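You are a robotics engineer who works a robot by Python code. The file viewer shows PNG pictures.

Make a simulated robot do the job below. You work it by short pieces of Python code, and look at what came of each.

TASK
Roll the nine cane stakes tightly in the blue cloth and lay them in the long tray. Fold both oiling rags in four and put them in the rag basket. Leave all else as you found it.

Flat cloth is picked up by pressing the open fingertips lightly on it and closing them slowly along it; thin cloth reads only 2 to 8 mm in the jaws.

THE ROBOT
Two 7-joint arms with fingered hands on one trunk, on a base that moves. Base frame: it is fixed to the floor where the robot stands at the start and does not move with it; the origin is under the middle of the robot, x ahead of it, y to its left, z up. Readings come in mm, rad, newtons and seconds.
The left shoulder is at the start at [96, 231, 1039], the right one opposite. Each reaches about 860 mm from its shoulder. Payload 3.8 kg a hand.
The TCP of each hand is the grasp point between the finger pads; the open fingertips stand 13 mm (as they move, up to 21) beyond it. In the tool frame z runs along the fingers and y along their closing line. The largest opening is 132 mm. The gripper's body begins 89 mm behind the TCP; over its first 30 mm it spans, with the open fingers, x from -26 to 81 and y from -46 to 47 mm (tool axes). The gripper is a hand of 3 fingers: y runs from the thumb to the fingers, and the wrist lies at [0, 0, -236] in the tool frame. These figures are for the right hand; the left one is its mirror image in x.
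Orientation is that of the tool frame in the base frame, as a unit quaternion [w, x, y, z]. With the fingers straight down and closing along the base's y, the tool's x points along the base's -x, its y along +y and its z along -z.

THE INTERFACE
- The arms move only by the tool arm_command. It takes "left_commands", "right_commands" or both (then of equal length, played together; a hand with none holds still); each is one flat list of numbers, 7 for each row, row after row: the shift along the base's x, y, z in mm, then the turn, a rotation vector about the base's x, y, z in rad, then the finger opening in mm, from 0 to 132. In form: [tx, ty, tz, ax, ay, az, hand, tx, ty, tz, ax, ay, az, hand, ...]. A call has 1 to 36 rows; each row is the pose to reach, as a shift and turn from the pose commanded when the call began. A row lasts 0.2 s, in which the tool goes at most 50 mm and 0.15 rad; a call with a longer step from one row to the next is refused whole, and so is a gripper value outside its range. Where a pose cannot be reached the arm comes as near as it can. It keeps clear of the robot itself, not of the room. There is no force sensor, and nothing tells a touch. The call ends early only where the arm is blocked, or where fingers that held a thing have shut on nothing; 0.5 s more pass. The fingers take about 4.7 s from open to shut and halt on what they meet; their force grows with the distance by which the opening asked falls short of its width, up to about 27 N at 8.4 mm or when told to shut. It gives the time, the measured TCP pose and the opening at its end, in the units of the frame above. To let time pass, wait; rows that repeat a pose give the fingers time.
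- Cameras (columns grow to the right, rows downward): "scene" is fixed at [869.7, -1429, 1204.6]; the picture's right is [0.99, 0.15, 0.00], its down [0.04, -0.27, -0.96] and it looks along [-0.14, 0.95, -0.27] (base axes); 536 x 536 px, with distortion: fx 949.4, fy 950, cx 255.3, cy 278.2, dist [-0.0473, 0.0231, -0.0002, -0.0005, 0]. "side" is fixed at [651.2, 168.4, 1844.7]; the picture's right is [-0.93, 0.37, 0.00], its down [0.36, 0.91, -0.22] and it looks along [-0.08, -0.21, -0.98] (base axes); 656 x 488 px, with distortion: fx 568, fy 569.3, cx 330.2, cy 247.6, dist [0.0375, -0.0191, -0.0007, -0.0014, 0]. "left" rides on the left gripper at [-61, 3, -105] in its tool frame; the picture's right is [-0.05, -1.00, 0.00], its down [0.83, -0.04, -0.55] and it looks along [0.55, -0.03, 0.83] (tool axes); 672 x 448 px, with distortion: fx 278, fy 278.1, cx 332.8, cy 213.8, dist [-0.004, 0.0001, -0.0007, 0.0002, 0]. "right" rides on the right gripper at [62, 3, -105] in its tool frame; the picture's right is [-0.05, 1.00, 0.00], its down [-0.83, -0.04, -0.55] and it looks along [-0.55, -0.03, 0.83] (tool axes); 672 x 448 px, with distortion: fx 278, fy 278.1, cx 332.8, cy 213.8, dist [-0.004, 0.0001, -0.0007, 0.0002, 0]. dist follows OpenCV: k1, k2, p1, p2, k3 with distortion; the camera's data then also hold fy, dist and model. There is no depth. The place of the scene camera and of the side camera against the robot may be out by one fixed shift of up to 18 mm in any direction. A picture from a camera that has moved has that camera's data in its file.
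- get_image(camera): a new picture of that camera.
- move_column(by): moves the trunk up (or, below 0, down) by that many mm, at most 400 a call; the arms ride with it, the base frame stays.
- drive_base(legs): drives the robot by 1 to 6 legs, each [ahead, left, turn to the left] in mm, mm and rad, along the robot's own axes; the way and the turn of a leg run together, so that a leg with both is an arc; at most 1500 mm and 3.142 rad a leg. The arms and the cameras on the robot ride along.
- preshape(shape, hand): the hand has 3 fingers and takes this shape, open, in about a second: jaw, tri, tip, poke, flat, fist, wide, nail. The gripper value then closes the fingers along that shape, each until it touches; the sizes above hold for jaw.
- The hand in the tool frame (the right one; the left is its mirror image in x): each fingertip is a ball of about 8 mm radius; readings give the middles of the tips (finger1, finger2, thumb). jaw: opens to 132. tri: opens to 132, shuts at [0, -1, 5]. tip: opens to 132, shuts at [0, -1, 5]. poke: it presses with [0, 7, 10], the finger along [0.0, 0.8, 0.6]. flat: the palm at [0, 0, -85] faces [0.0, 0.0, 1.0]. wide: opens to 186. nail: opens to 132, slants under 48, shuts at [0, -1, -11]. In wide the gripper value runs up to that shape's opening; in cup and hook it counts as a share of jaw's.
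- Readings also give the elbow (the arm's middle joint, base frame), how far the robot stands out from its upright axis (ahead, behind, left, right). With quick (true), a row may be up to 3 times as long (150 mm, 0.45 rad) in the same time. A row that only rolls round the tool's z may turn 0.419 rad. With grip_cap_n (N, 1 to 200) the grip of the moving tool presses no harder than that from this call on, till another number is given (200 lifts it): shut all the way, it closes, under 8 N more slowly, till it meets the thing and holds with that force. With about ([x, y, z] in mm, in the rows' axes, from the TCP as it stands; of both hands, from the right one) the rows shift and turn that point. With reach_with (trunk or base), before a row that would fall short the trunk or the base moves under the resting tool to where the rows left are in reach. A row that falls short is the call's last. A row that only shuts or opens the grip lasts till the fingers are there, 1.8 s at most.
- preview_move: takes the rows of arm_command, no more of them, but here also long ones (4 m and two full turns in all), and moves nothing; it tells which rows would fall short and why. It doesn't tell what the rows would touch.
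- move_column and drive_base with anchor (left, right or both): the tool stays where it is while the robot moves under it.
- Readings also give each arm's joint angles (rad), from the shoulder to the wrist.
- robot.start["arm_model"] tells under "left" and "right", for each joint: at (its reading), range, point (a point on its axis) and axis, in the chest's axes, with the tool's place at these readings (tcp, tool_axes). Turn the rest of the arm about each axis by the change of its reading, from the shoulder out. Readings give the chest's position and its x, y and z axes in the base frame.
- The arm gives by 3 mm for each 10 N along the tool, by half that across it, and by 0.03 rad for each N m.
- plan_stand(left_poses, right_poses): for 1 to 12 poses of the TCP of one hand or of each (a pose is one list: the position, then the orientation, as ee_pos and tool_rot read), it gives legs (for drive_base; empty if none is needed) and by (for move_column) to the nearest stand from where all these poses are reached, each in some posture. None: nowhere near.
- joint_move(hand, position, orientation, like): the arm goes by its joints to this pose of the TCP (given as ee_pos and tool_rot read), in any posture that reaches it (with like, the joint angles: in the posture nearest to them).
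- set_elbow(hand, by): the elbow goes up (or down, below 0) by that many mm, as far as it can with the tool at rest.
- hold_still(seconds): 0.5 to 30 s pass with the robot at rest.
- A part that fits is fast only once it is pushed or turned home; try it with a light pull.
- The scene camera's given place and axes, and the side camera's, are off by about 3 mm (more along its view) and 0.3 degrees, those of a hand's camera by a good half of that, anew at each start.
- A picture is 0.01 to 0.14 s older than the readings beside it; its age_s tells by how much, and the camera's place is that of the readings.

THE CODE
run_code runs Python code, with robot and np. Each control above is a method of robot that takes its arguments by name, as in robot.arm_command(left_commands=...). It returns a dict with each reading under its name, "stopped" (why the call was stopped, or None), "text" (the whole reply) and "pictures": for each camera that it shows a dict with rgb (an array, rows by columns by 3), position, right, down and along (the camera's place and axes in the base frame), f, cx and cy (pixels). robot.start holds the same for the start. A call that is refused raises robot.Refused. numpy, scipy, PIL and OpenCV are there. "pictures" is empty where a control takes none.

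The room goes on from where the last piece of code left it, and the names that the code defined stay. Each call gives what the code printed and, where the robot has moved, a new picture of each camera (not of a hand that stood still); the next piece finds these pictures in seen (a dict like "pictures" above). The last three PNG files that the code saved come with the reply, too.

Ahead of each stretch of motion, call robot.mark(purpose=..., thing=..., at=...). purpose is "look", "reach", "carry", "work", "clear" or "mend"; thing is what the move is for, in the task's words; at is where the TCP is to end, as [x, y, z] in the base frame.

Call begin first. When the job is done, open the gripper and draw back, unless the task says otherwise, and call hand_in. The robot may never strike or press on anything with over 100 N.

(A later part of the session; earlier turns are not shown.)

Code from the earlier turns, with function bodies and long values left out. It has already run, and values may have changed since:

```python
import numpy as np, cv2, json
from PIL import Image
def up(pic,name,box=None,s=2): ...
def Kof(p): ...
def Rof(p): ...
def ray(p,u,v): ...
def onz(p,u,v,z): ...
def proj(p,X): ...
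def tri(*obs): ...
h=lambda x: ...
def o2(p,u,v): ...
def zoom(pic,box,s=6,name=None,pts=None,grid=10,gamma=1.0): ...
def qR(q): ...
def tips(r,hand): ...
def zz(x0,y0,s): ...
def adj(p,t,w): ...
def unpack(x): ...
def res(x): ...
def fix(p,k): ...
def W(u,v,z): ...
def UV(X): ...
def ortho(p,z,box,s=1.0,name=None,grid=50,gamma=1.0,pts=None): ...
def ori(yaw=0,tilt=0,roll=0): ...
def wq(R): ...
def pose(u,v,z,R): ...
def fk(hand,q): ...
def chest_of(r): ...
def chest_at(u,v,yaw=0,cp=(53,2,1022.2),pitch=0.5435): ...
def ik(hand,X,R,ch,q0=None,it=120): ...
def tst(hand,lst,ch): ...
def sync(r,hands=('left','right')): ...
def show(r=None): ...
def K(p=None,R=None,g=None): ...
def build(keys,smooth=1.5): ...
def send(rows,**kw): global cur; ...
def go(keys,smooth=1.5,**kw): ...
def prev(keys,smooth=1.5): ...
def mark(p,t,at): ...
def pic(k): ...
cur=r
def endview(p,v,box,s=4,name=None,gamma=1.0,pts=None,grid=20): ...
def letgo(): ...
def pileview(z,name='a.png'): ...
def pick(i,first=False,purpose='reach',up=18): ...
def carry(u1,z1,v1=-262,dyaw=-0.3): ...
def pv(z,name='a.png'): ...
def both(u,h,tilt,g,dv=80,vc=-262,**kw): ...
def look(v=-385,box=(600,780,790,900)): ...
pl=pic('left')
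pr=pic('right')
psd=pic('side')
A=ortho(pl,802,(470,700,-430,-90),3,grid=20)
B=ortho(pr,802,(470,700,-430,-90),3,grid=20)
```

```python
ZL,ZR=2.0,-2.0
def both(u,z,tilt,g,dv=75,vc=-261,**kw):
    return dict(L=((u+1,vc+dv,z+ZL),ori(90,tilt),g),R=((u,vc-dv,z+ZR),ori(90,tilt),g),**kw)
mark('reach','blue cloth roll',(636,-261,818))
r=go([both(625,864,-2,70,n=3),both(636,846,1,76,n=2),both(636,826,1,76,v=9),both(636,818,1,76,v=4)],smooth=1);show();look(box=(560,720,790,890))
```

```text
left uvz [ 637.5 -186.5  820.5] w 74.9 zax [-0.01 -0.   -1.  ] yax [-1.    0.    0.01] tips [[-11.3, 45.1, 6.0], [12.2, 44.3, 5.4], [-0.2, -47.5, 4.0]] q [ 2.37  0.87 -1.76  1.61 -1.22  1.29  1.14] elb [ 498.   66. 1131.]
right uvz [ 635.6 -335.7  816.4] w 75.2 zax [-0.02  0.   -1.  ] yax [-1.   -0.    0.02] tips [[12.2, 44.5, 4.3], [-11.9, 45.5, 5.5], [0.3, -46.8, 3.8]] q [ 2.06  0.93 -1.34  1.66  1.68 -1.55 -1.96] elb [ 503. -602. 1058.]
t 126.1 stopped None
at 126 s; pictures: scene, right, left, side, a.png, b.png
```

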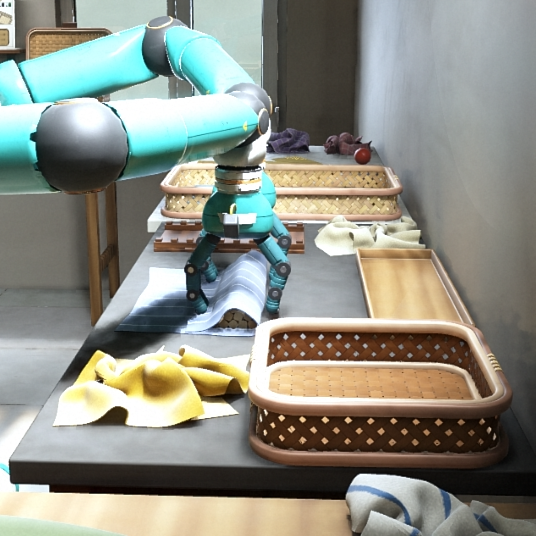

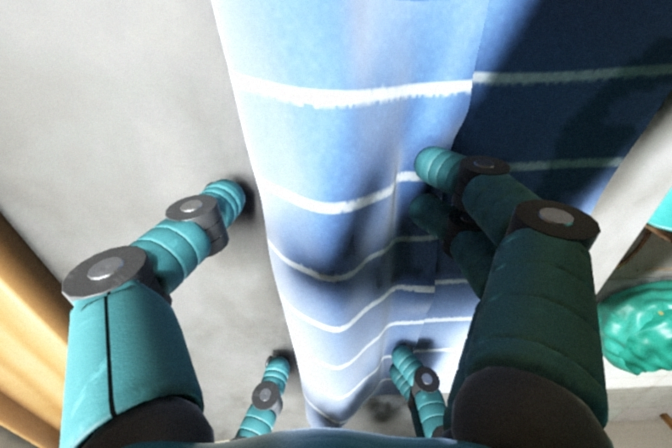

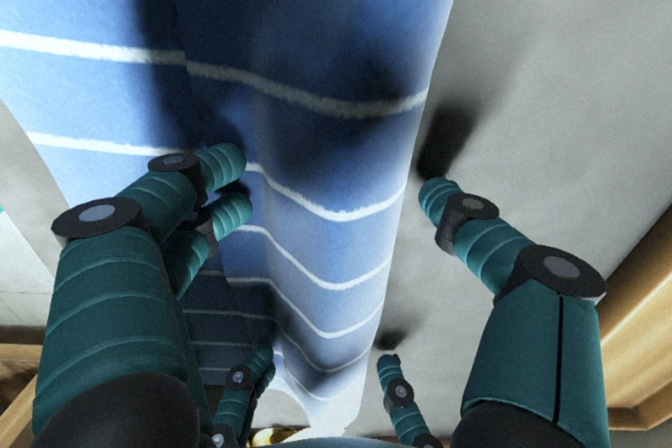

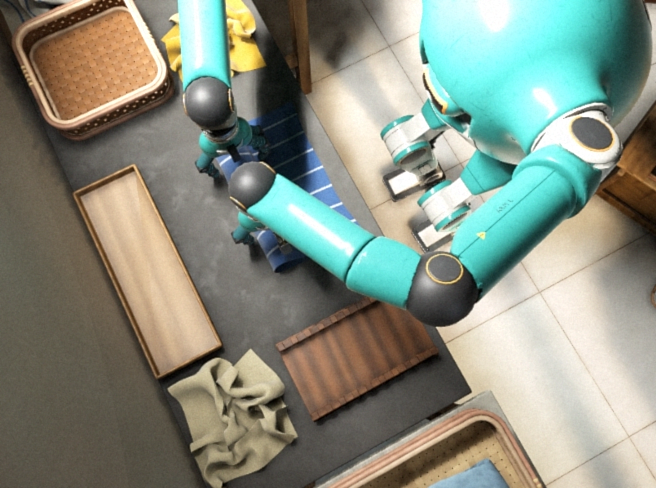

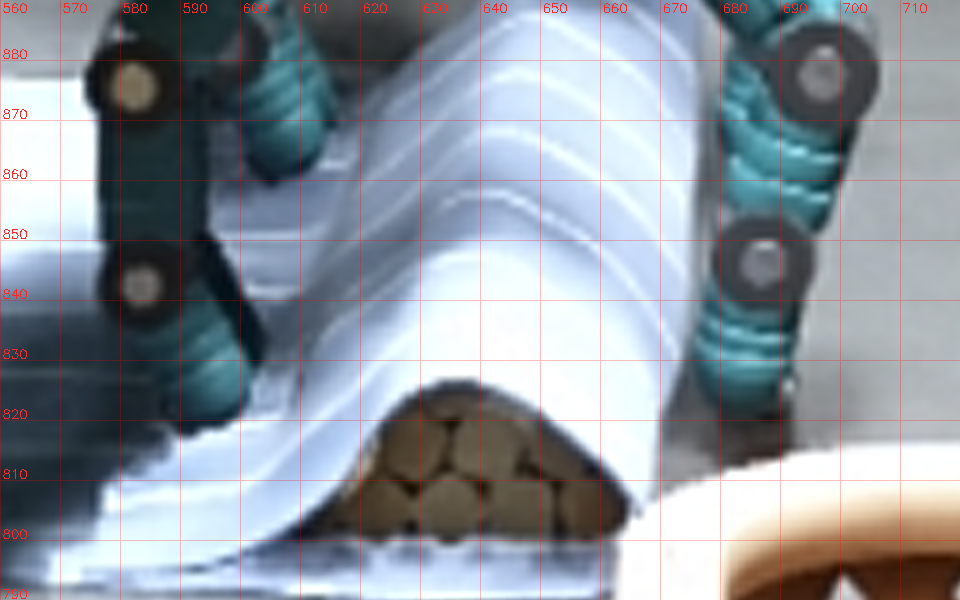

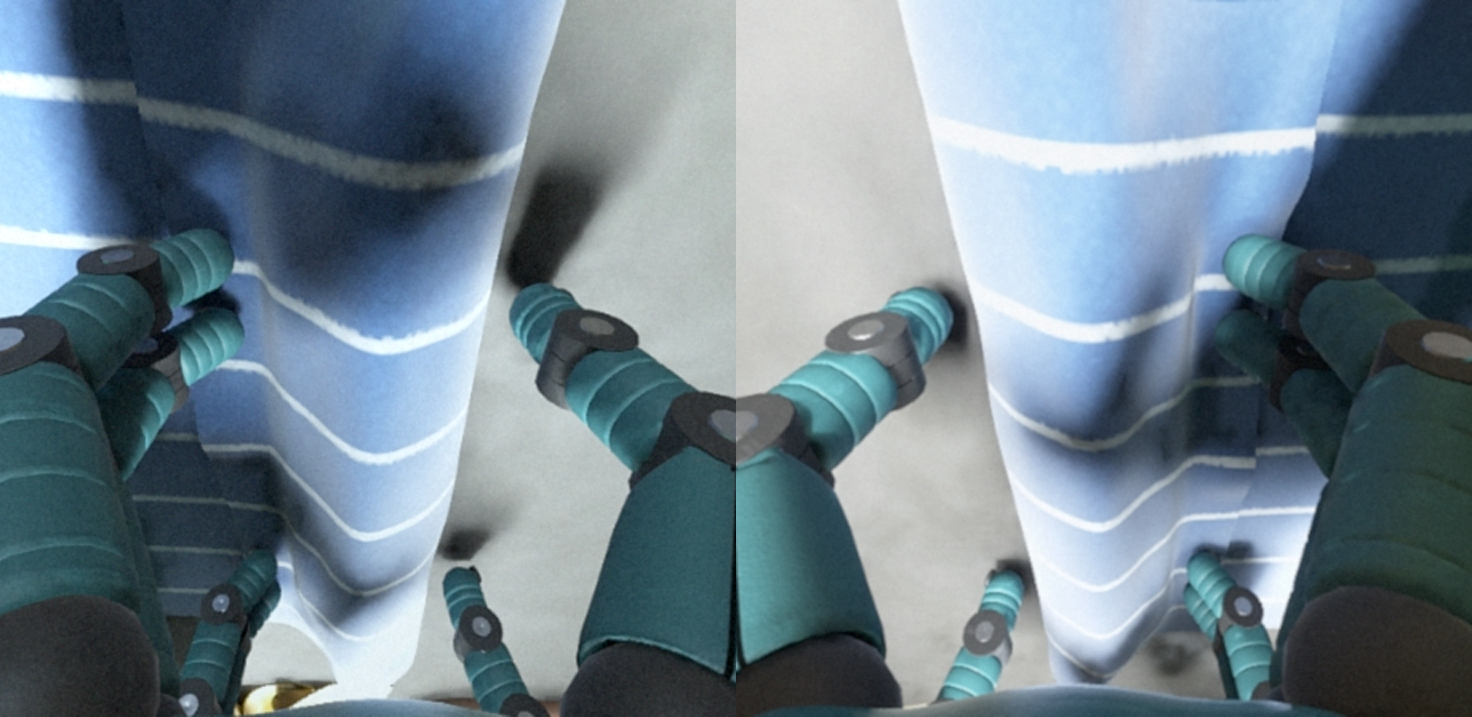

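```python
ZR=-1.5
mark('work','blue cloth roll',(646,-261,815))
r=go([both(635,815.3,0.5,72,n=1.5),both(636,815.3,0,62,n=3),both(646,815.5,0,40,n=8),both(646,815.5,0,40,n=1)],smooth=0.5,grip_cap_n=14);show();look(box=(560,720,790,890))
```

```text
left uvz [ 646.5 -186.3  819.3] w 55.4 zax [-0. -0. -1.] yax [-1.  0.  0.] tips [[-11.4, 37.0, 5.2], [11.8, 37.3, 4.6], [0.1, -36.3, 4.0]] q [ 2.36  0.86 -1.76  1.58 -1.24  1.29  1.13] elb [ 499.   63. 1128.]
right uvz [ 644.6 -335.3  815.7] w 54.7 zax [-0.  0. -1.] yax [-1.   -0.01  0.  ] tips [[12.6, 37.2, 4.8], [-12.2, 36.5, 4.5], [0.6, -34.7, 3.5]] q [ 2.06  0.92 -1.34  1.63  1.66 -1.54 -1.97] elb [ 504. -600. 1056.]
t 129.4 stopped None
at 129 s; pictures: scene, right, left, side, a.png, b.png
```

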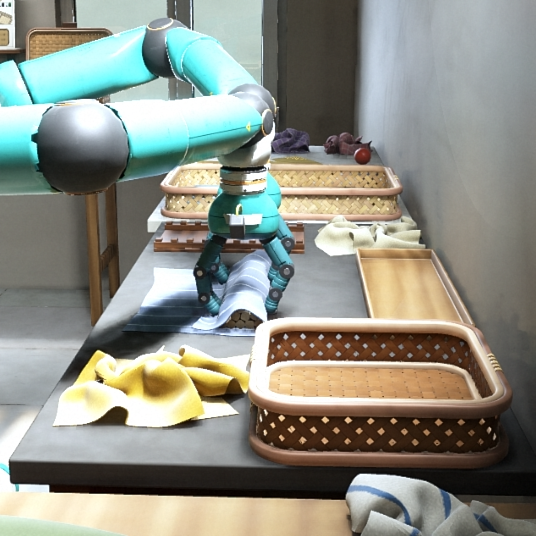

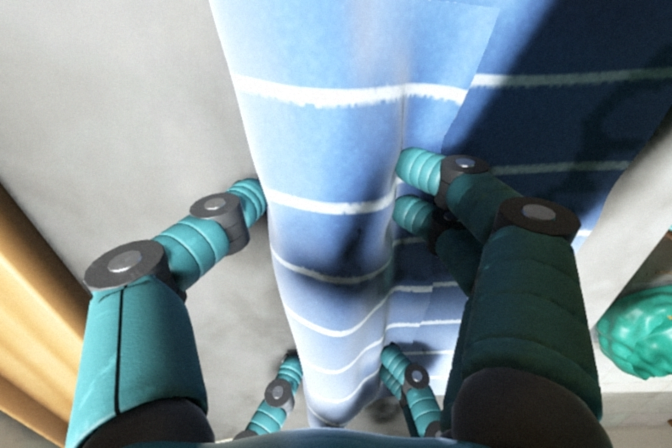

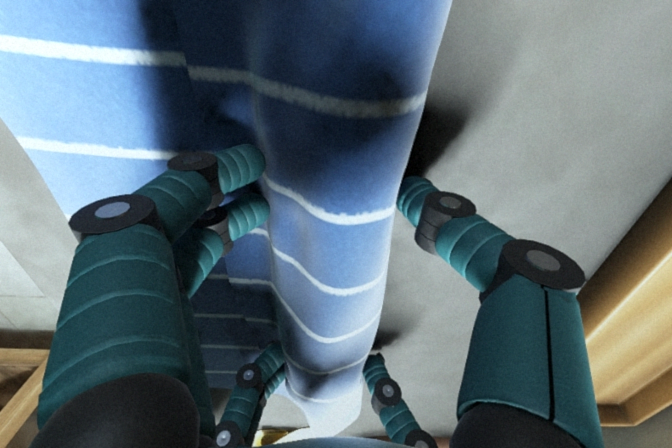

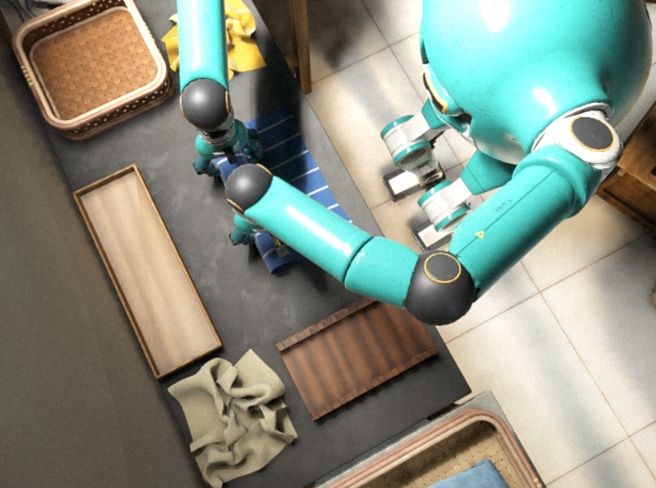

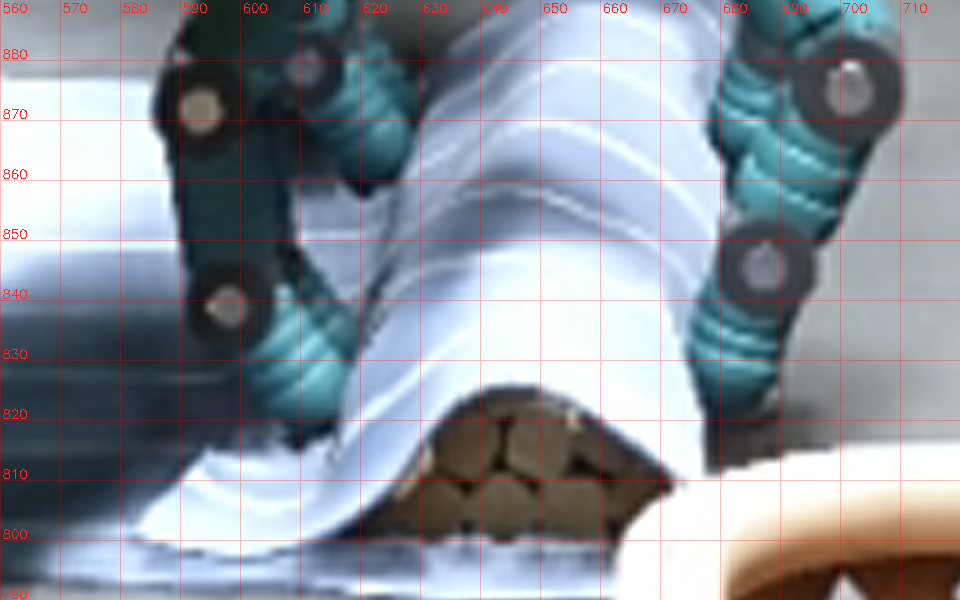

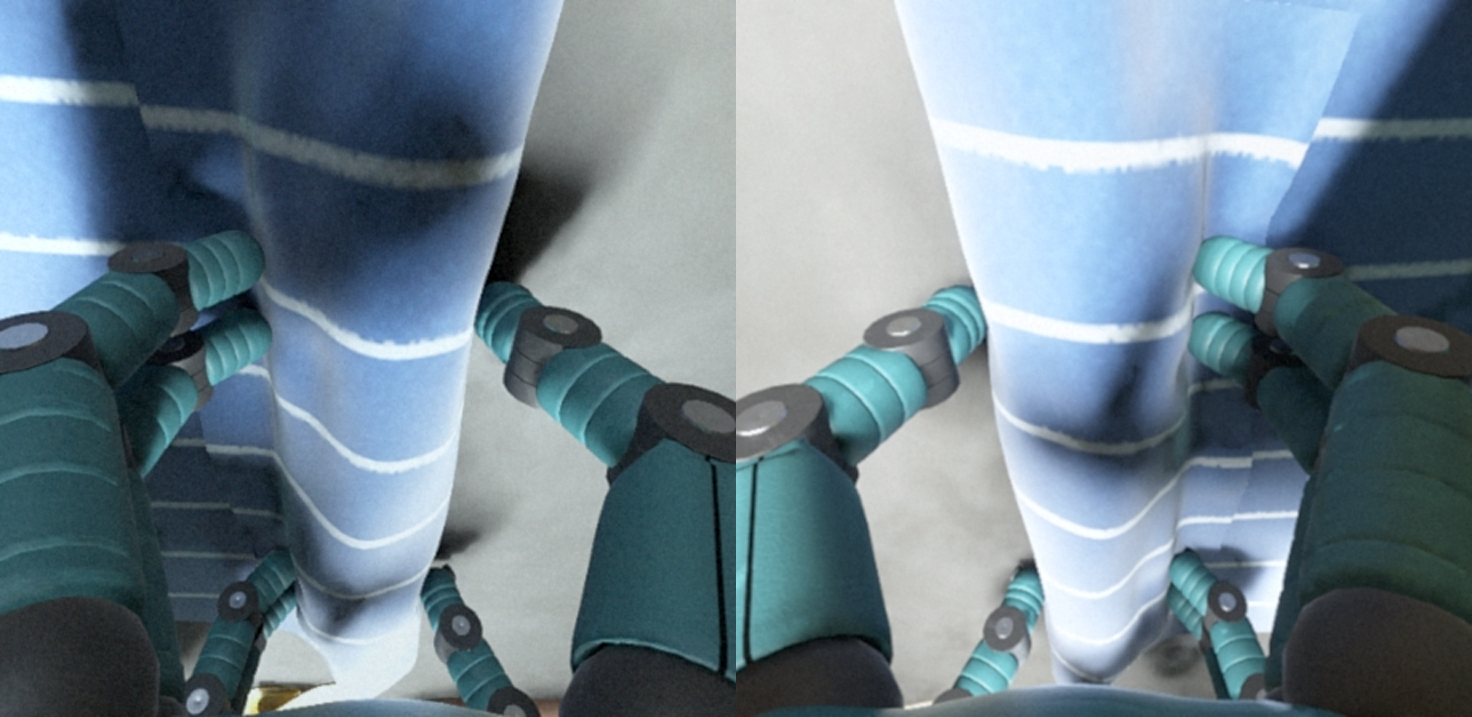

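```python
def about_f(uf,zf,t,g,gc=None,**kw):
    d=(g+17.5)/2;a=np.radians(t)
    return both(uf+d*np.cos(a)-5*np.sin(a),zf+d*np.sin(a)+5*np.cos(a),-t,g if gc is None else gc,**kw)
mark('work','blue cloth roll',(633,-261,830))
r=go([about_f(608.5,811,8,54,44,n=2),about_f(608.5,811,18,50,40,n=3),about_f(608.5,811,28,46,38,n=3)],smooth=0.5,grip_cap_n=8);show();look(box=(560,720,790,890))
```

```text
left uvz [ 635.6 -186.6  832.2] w 37.4 zax [ 0.47  0.   -0.88] yax [-0.88 -0.   -0.47] tips [[-11.8, 26.5, 4.9], [11.8, 26.6, 5.2], [-0.5, -27.5, 4.0]] q [ 2.5   0.94 -1.88  2.08 -1.83  1.14  1.74] elb [ 479.   81. 1167.]
right uvz [ 633.9 -336.1  829.3] w 37.4 zax [ 0.47  0.01 -0.88] yax [-0.88 -0.   -0.47] tips [[12.1, 26.3, 4.1], [-11.7, 26.8, 5.0], [0.0, -28.5, 4.4]] q [ 2.08  1.04 -1.4   2.13  1.16 -1.45 -1.53] elb [ 488. -632. 1071.]
t 131.7 stopped None
at 132 s; pictures: scene, right, left, side, a.png, b.png
```

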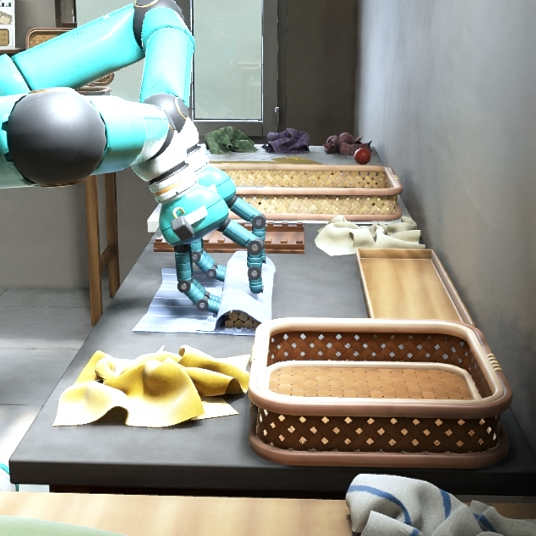

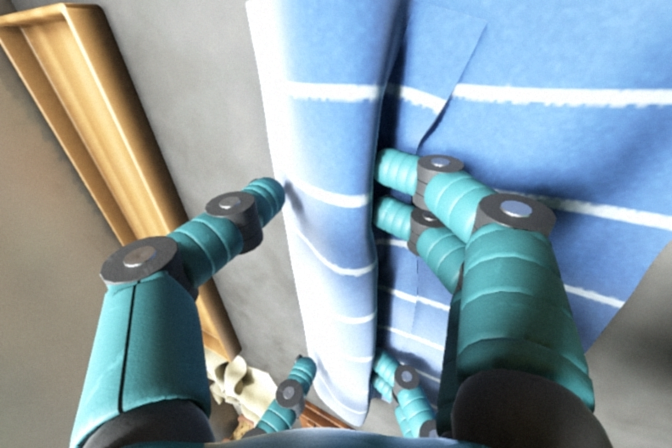

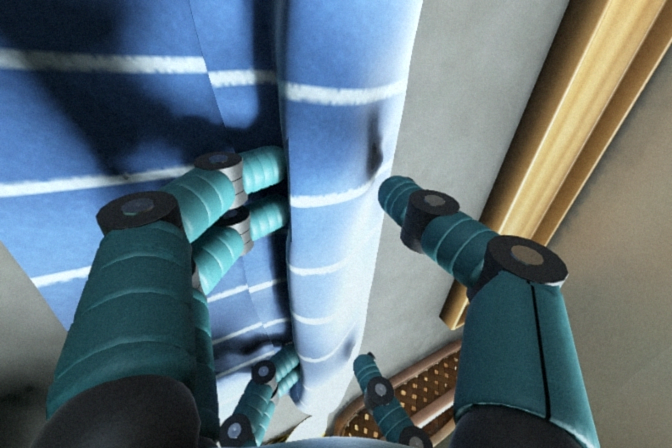

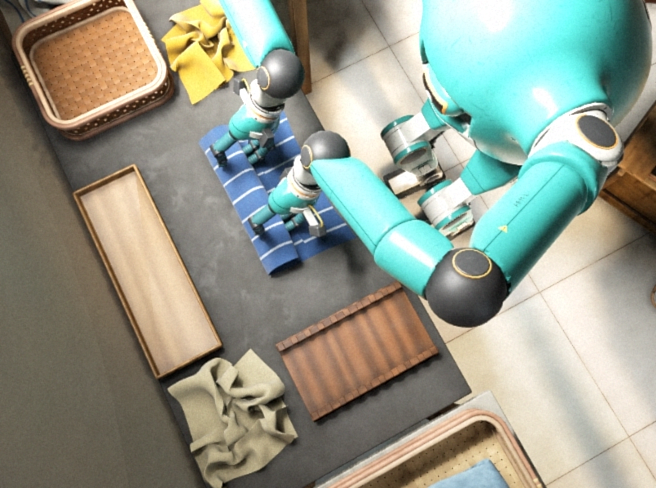

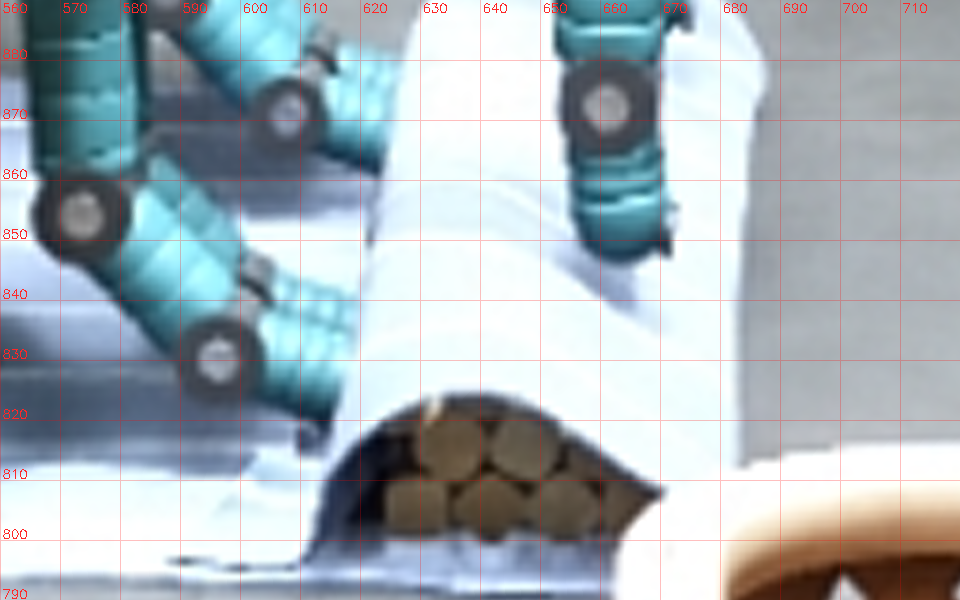

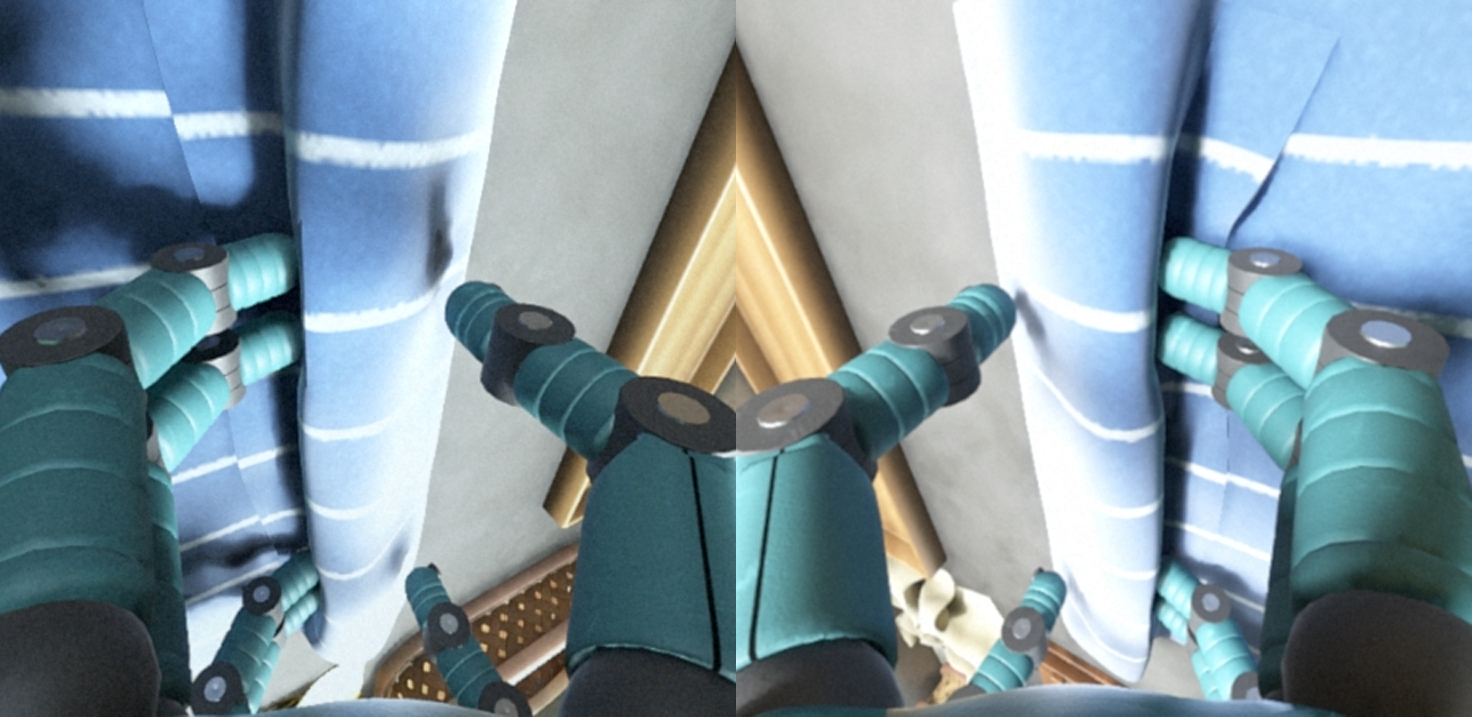

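```python
mark('mend','blue cloth',(548,-261,830))
r=go([both(626,838,-25,40,n=2),both(598,858,-15,34,n=3),both(556,846,-4,28,n=3),both(549,832,-2,28,n=2)],smooth=1);show();look(box=(490,720,790,890))
pl=pic('left');pr=pic('right')
A=ortho(pl,801,(480,700,-430,-90),3,grid=20,pts=[t[:2] for t in UV(tips(cur,'left'))]);B=ortho(pr,801,(480,700,-430,-90),3,grid=20,pts=[t[:2] for t in UV(tips(cur,'right'))])
Image.fromarray(np.vstack([A,B])).save('b.png')
```

```text
left uvz [ 550.1 -186.   834.3] w 29.5 zax [ 0.04  0.   -1.  ] yax [-1.   -0.   -0.04] tips [[-12.1, 22.3, 4.4], [12.5, 21.2, 4.4], [-0.9, -23.4, 4.4]] q [ 2.48  0.97 -1.79  2.02 -1.29  1.21  1.45] elb [ 476.   90. 1165.]
right uvz [ 548.7 -336.1  830.6] w 28.4 zax [ 0.03  0.   -1.  ] yax [-1.   -0.   -0.03] tips [[12.1, 22.5, 4.9], [-12.0, 22.1, 4.8], [-0.1, -22.8, 4.1]] q [ 2.09  1.04 -1.32  2.06  1.67 -1.52 -1.65] elb [ 488. -631. 1075.]
t 134.5 stopped None
at 135 s; pictures: scene, right, left, side, a.png, b.png
```

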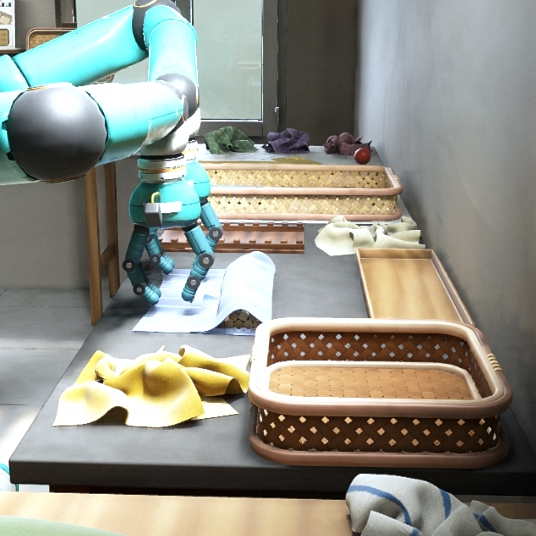

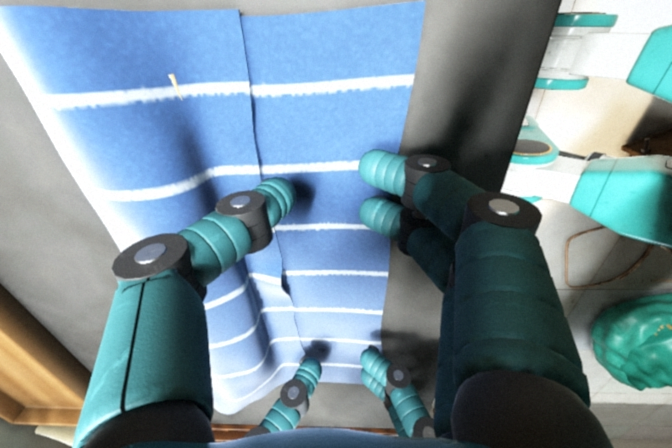

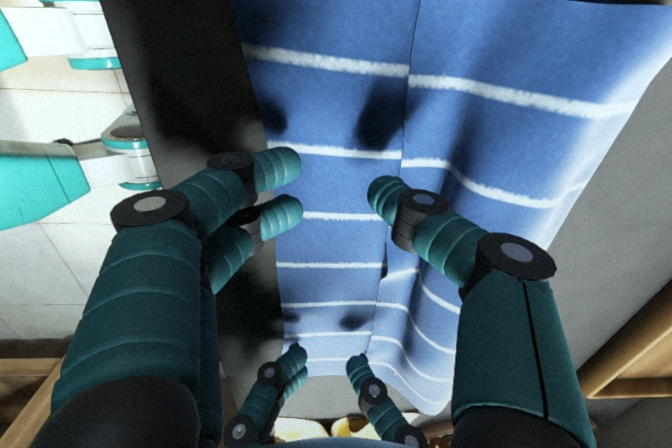

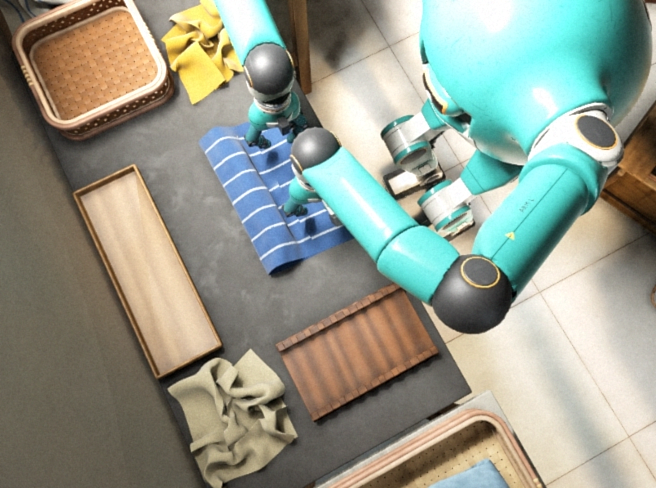

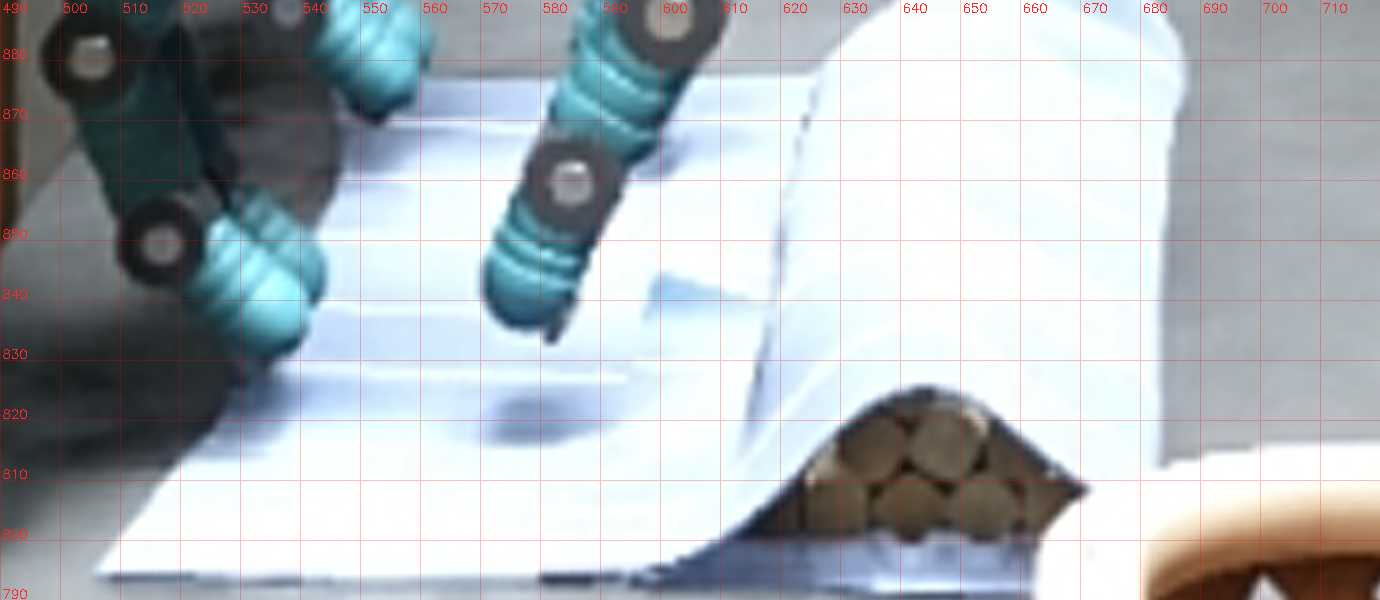

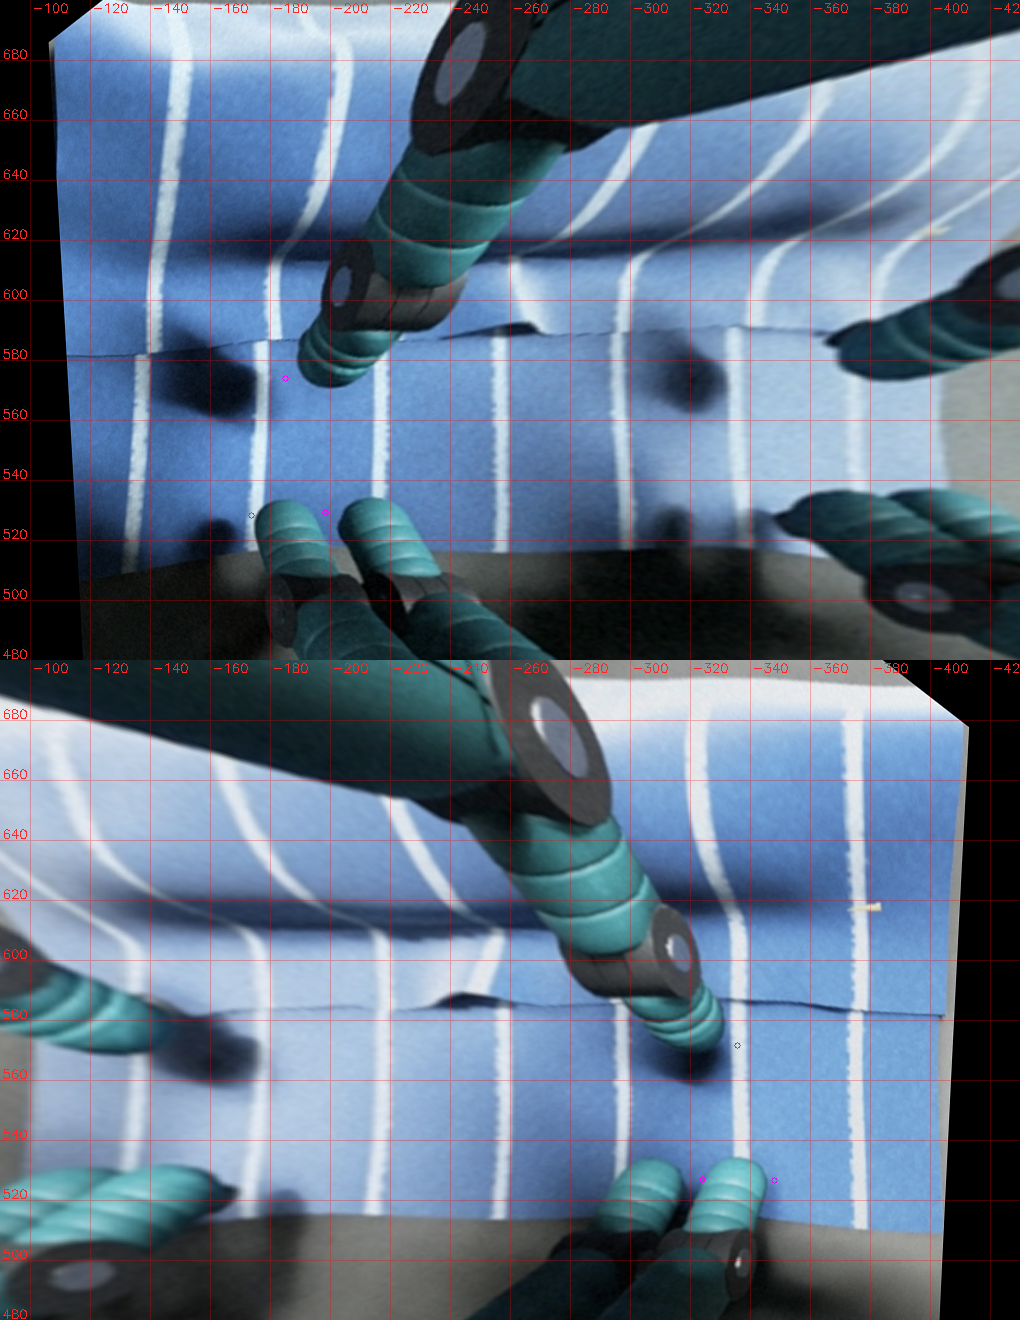

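```python
mark('reach','blue cloth',(546,-261,814))
r=go([both(546,820,-2,28,v=7),both(546,813.5,-2,28,v=3.5),both(546,813.5,-2,28,n=1)],smooth=0.5);show()
```

```text
left uvz [ 546.9 -186.3  816.1] w 29.5 zax [ 0.04  0.   -1.  ] yax [-1.   -0.   -0.04] tips [[-12.1, 22.3, 4.4], [11.5, 20.9, 5.3], [-0.9, -23.4, 4.4]] q [ 2.45  0.96 -1.8   2.03 -1.33  1.18  1.48] elb [ 481.   87. 1157.]
right uvz [ 545.4 -335.9  813.3] w 28.4 zax [ 0.03  0.   -1.  ] yax [-1.   -0.01 -0.03] tips [[12.3, 20.9, 5.4], [-11.4, 19.7, 5.0], [-0.1, -22.8, 4.1]] q [ 2.06  1.03 -1.34  2.08  1.63 -1.5  -1.64] elb [ 489. -632. 1065.]
t 136.0 stopped None
at 136 s; pictures: scene, right, left, side
```

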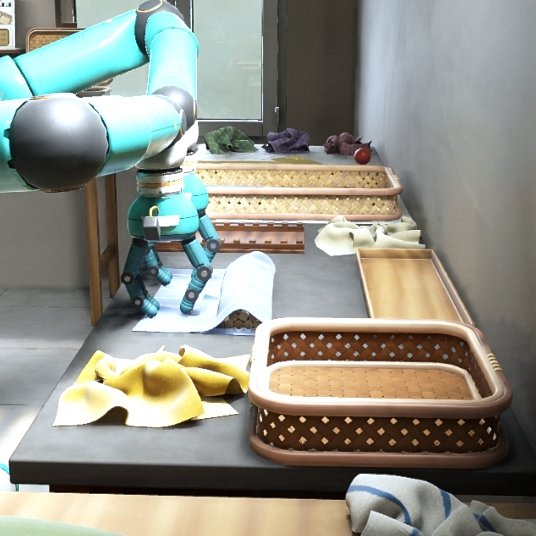

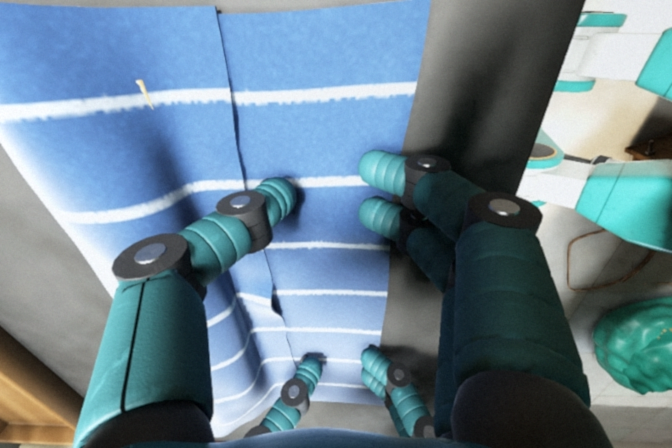

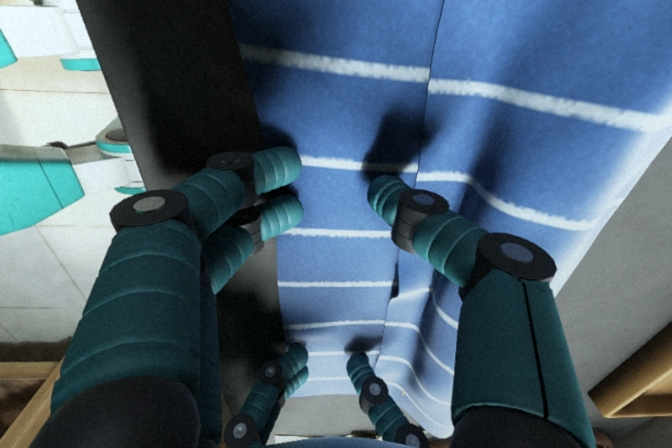

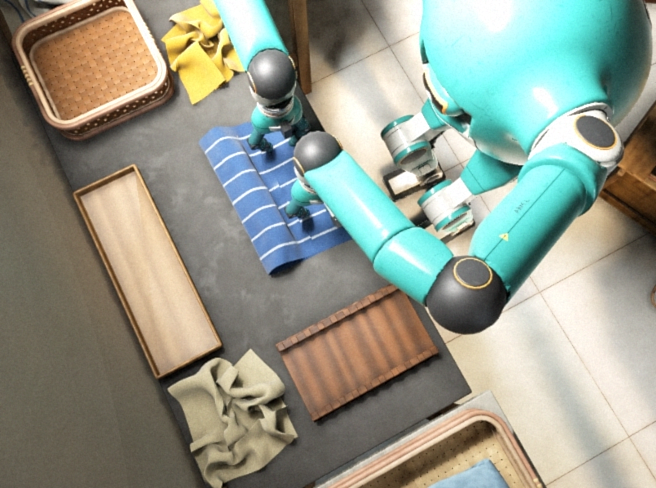

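```python
ZL,ZR=1.2,-1.5
mark('work','blue cloth',(558,-261,813))
r=go([both(546,813.2,-2,28,n=1),both(558,813,-2,0,n=9),both(558,813,-2,0,n=2)],smooth=0,grip_cap_n=16);show();look(box=(490,720,790,890))
```

```text
left uvz [ 558.3 -186.7  816.8] w 0.0 zax [ 0.04  0.   -1.  ] yax [-1.    0.   -0.04] tips [[-11.3, 6.9, 6.1], [11.7, 6.3, 6.8], [-0.4, -8.3, 6.0]] q [ 2.44  0.95 -1.8   1.99 -1.33  1.19  1.44] elb [ 483.   86. 1154.]
right uvz [ 556.8 -335.3  814.3] w 0.0 zax [ 0.04  0.   -1.  ] yax [-1.   -0.01 -0.04] tips [[12.2, 7.2, 5.5], [-12.2, 6.1, 6.7], [0.5, -8.8, 5.9]] q [ 2.06  1.02 -1.34  2.03  1.63 -1.5  -1.67] elb [ 491. -630. 1064.]
t 138.9 stopped None
at 139 s; pictures: scene, right, left, side, a.png, b.png
```

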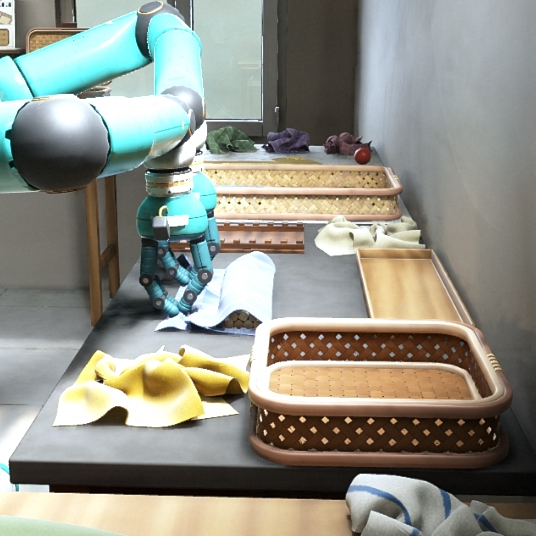

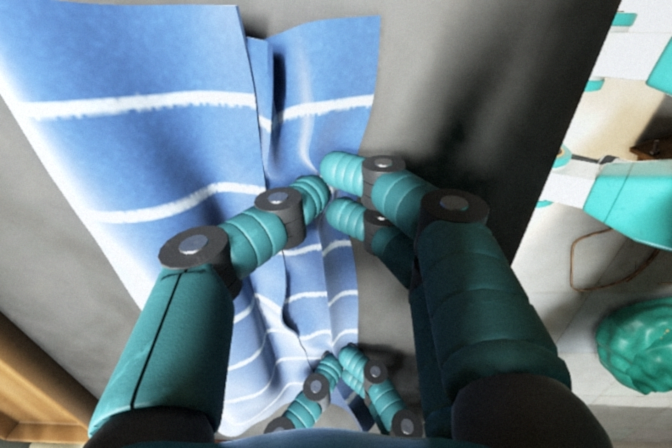

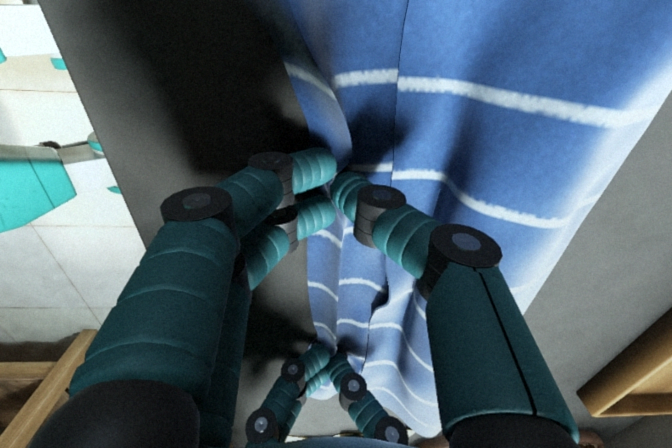

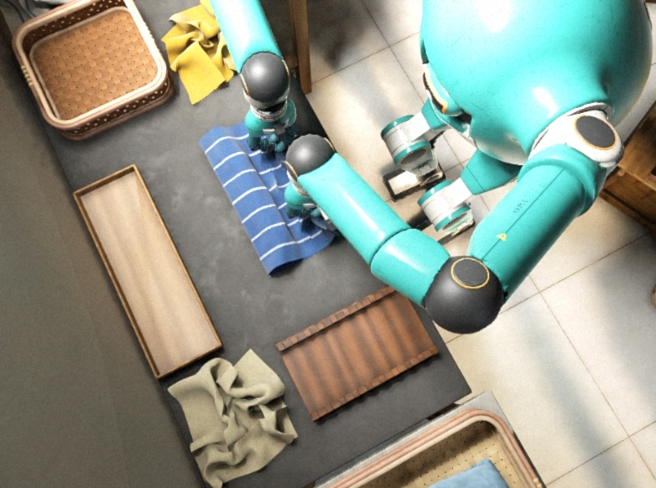

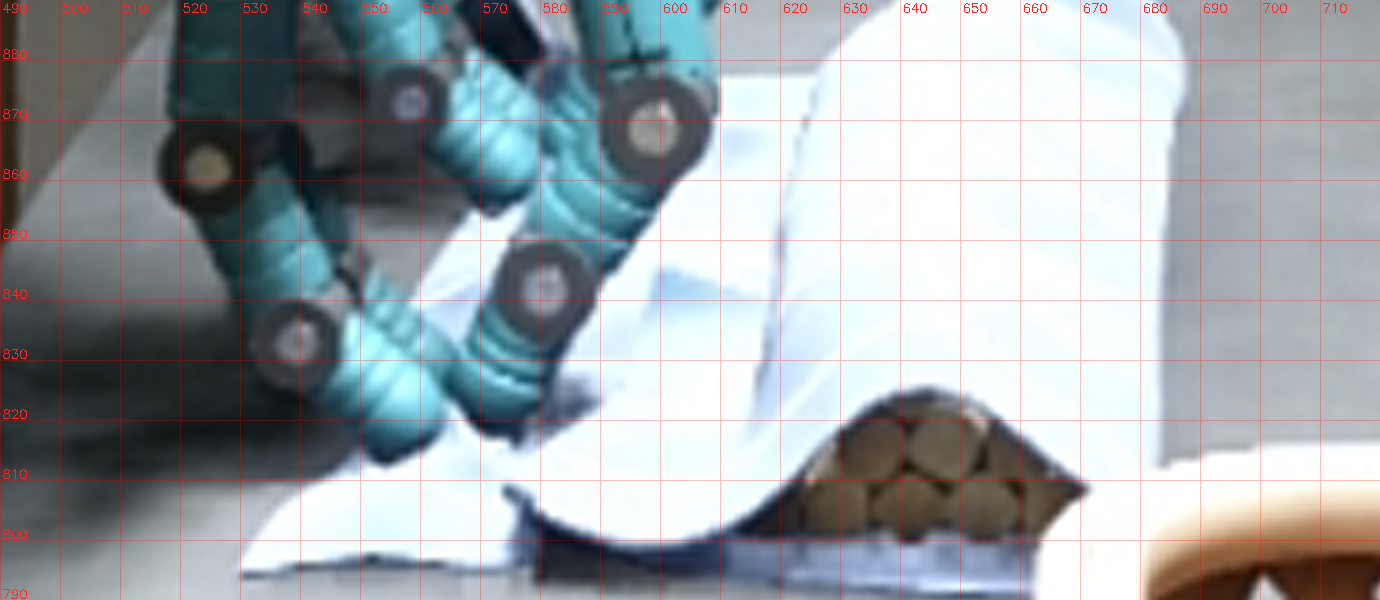

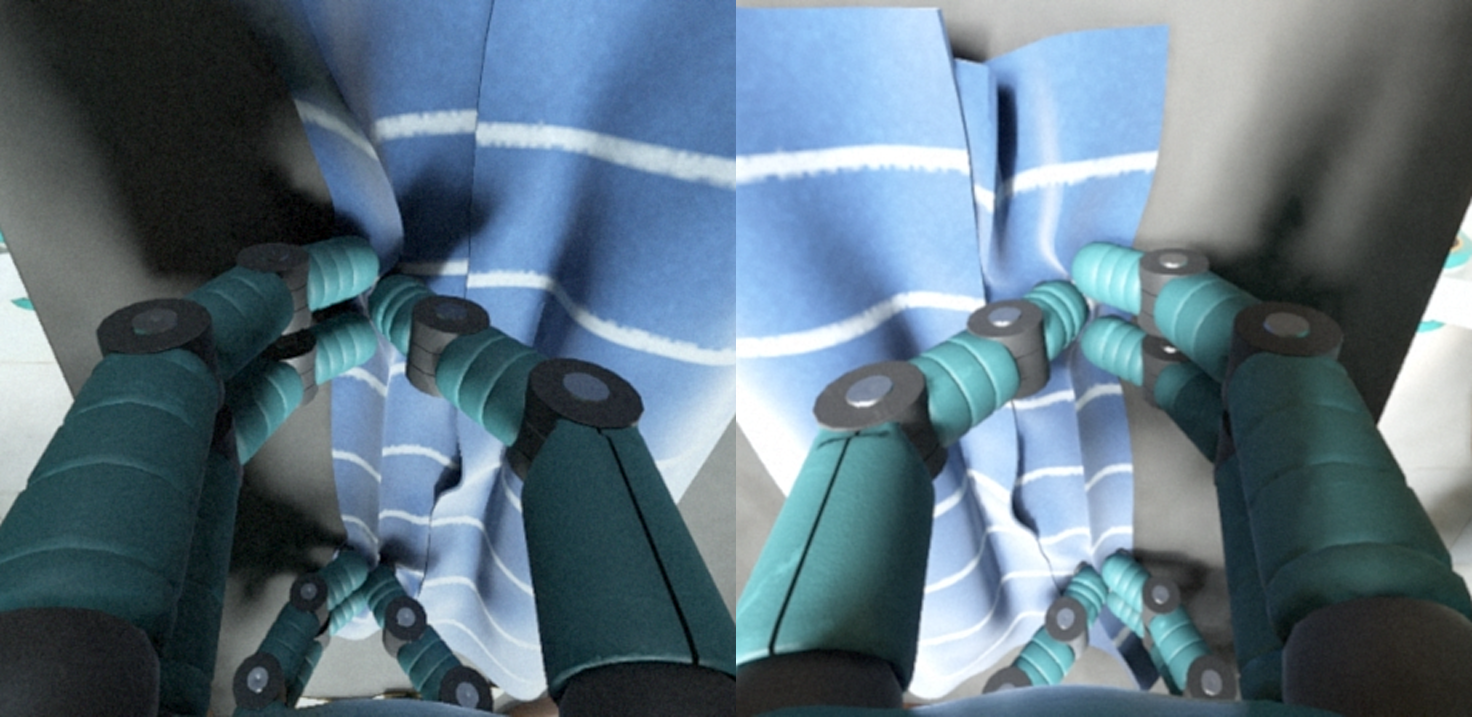

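```python
mark('work','blue cloth',(636,-261,884))
r=go([both(562,826,0,0,v=7),both(576,849,4,0,v=10),both(602,868,8,0,v=10),both(622,878,10,0,v=7),both(636,884,12,0,v=5)],smooth=1);show();look(box=(560,740,790,910))
```

```text
left uvz [ 637.2 -187.1  885. ] w 0.0 zax [-0.21  0.   -0.98] yax [-0.98  0.01  0.21] tips [[-12.4, 8.2, 4.9], [11.7, 6.3, 6.8], [1.1, -7.4, 5.9]] q [ 2.41  0.81 -1.69  1.35 -1.    1.57  0.97] elb [ 500.   44. 1141.]
right uvz [ 635.7 -334.9  882.6] w 0.0 zax [-0.2   0.   -0.98] yax [-0.98 -0.01  0.2 ] tips [[11.7, 4.8, 4.3], [-11.8, 4.6, 5.3], [0.2, -7.6, 4.9]] q [ 2.16  0.87 -1.3   1.41  1.9  -1.76 -2.08] elb [ 509. -576. 1082.]
t 143.0 stopped None
at 144 s; pictures: scene, right, left, side, a.png, b.png
```

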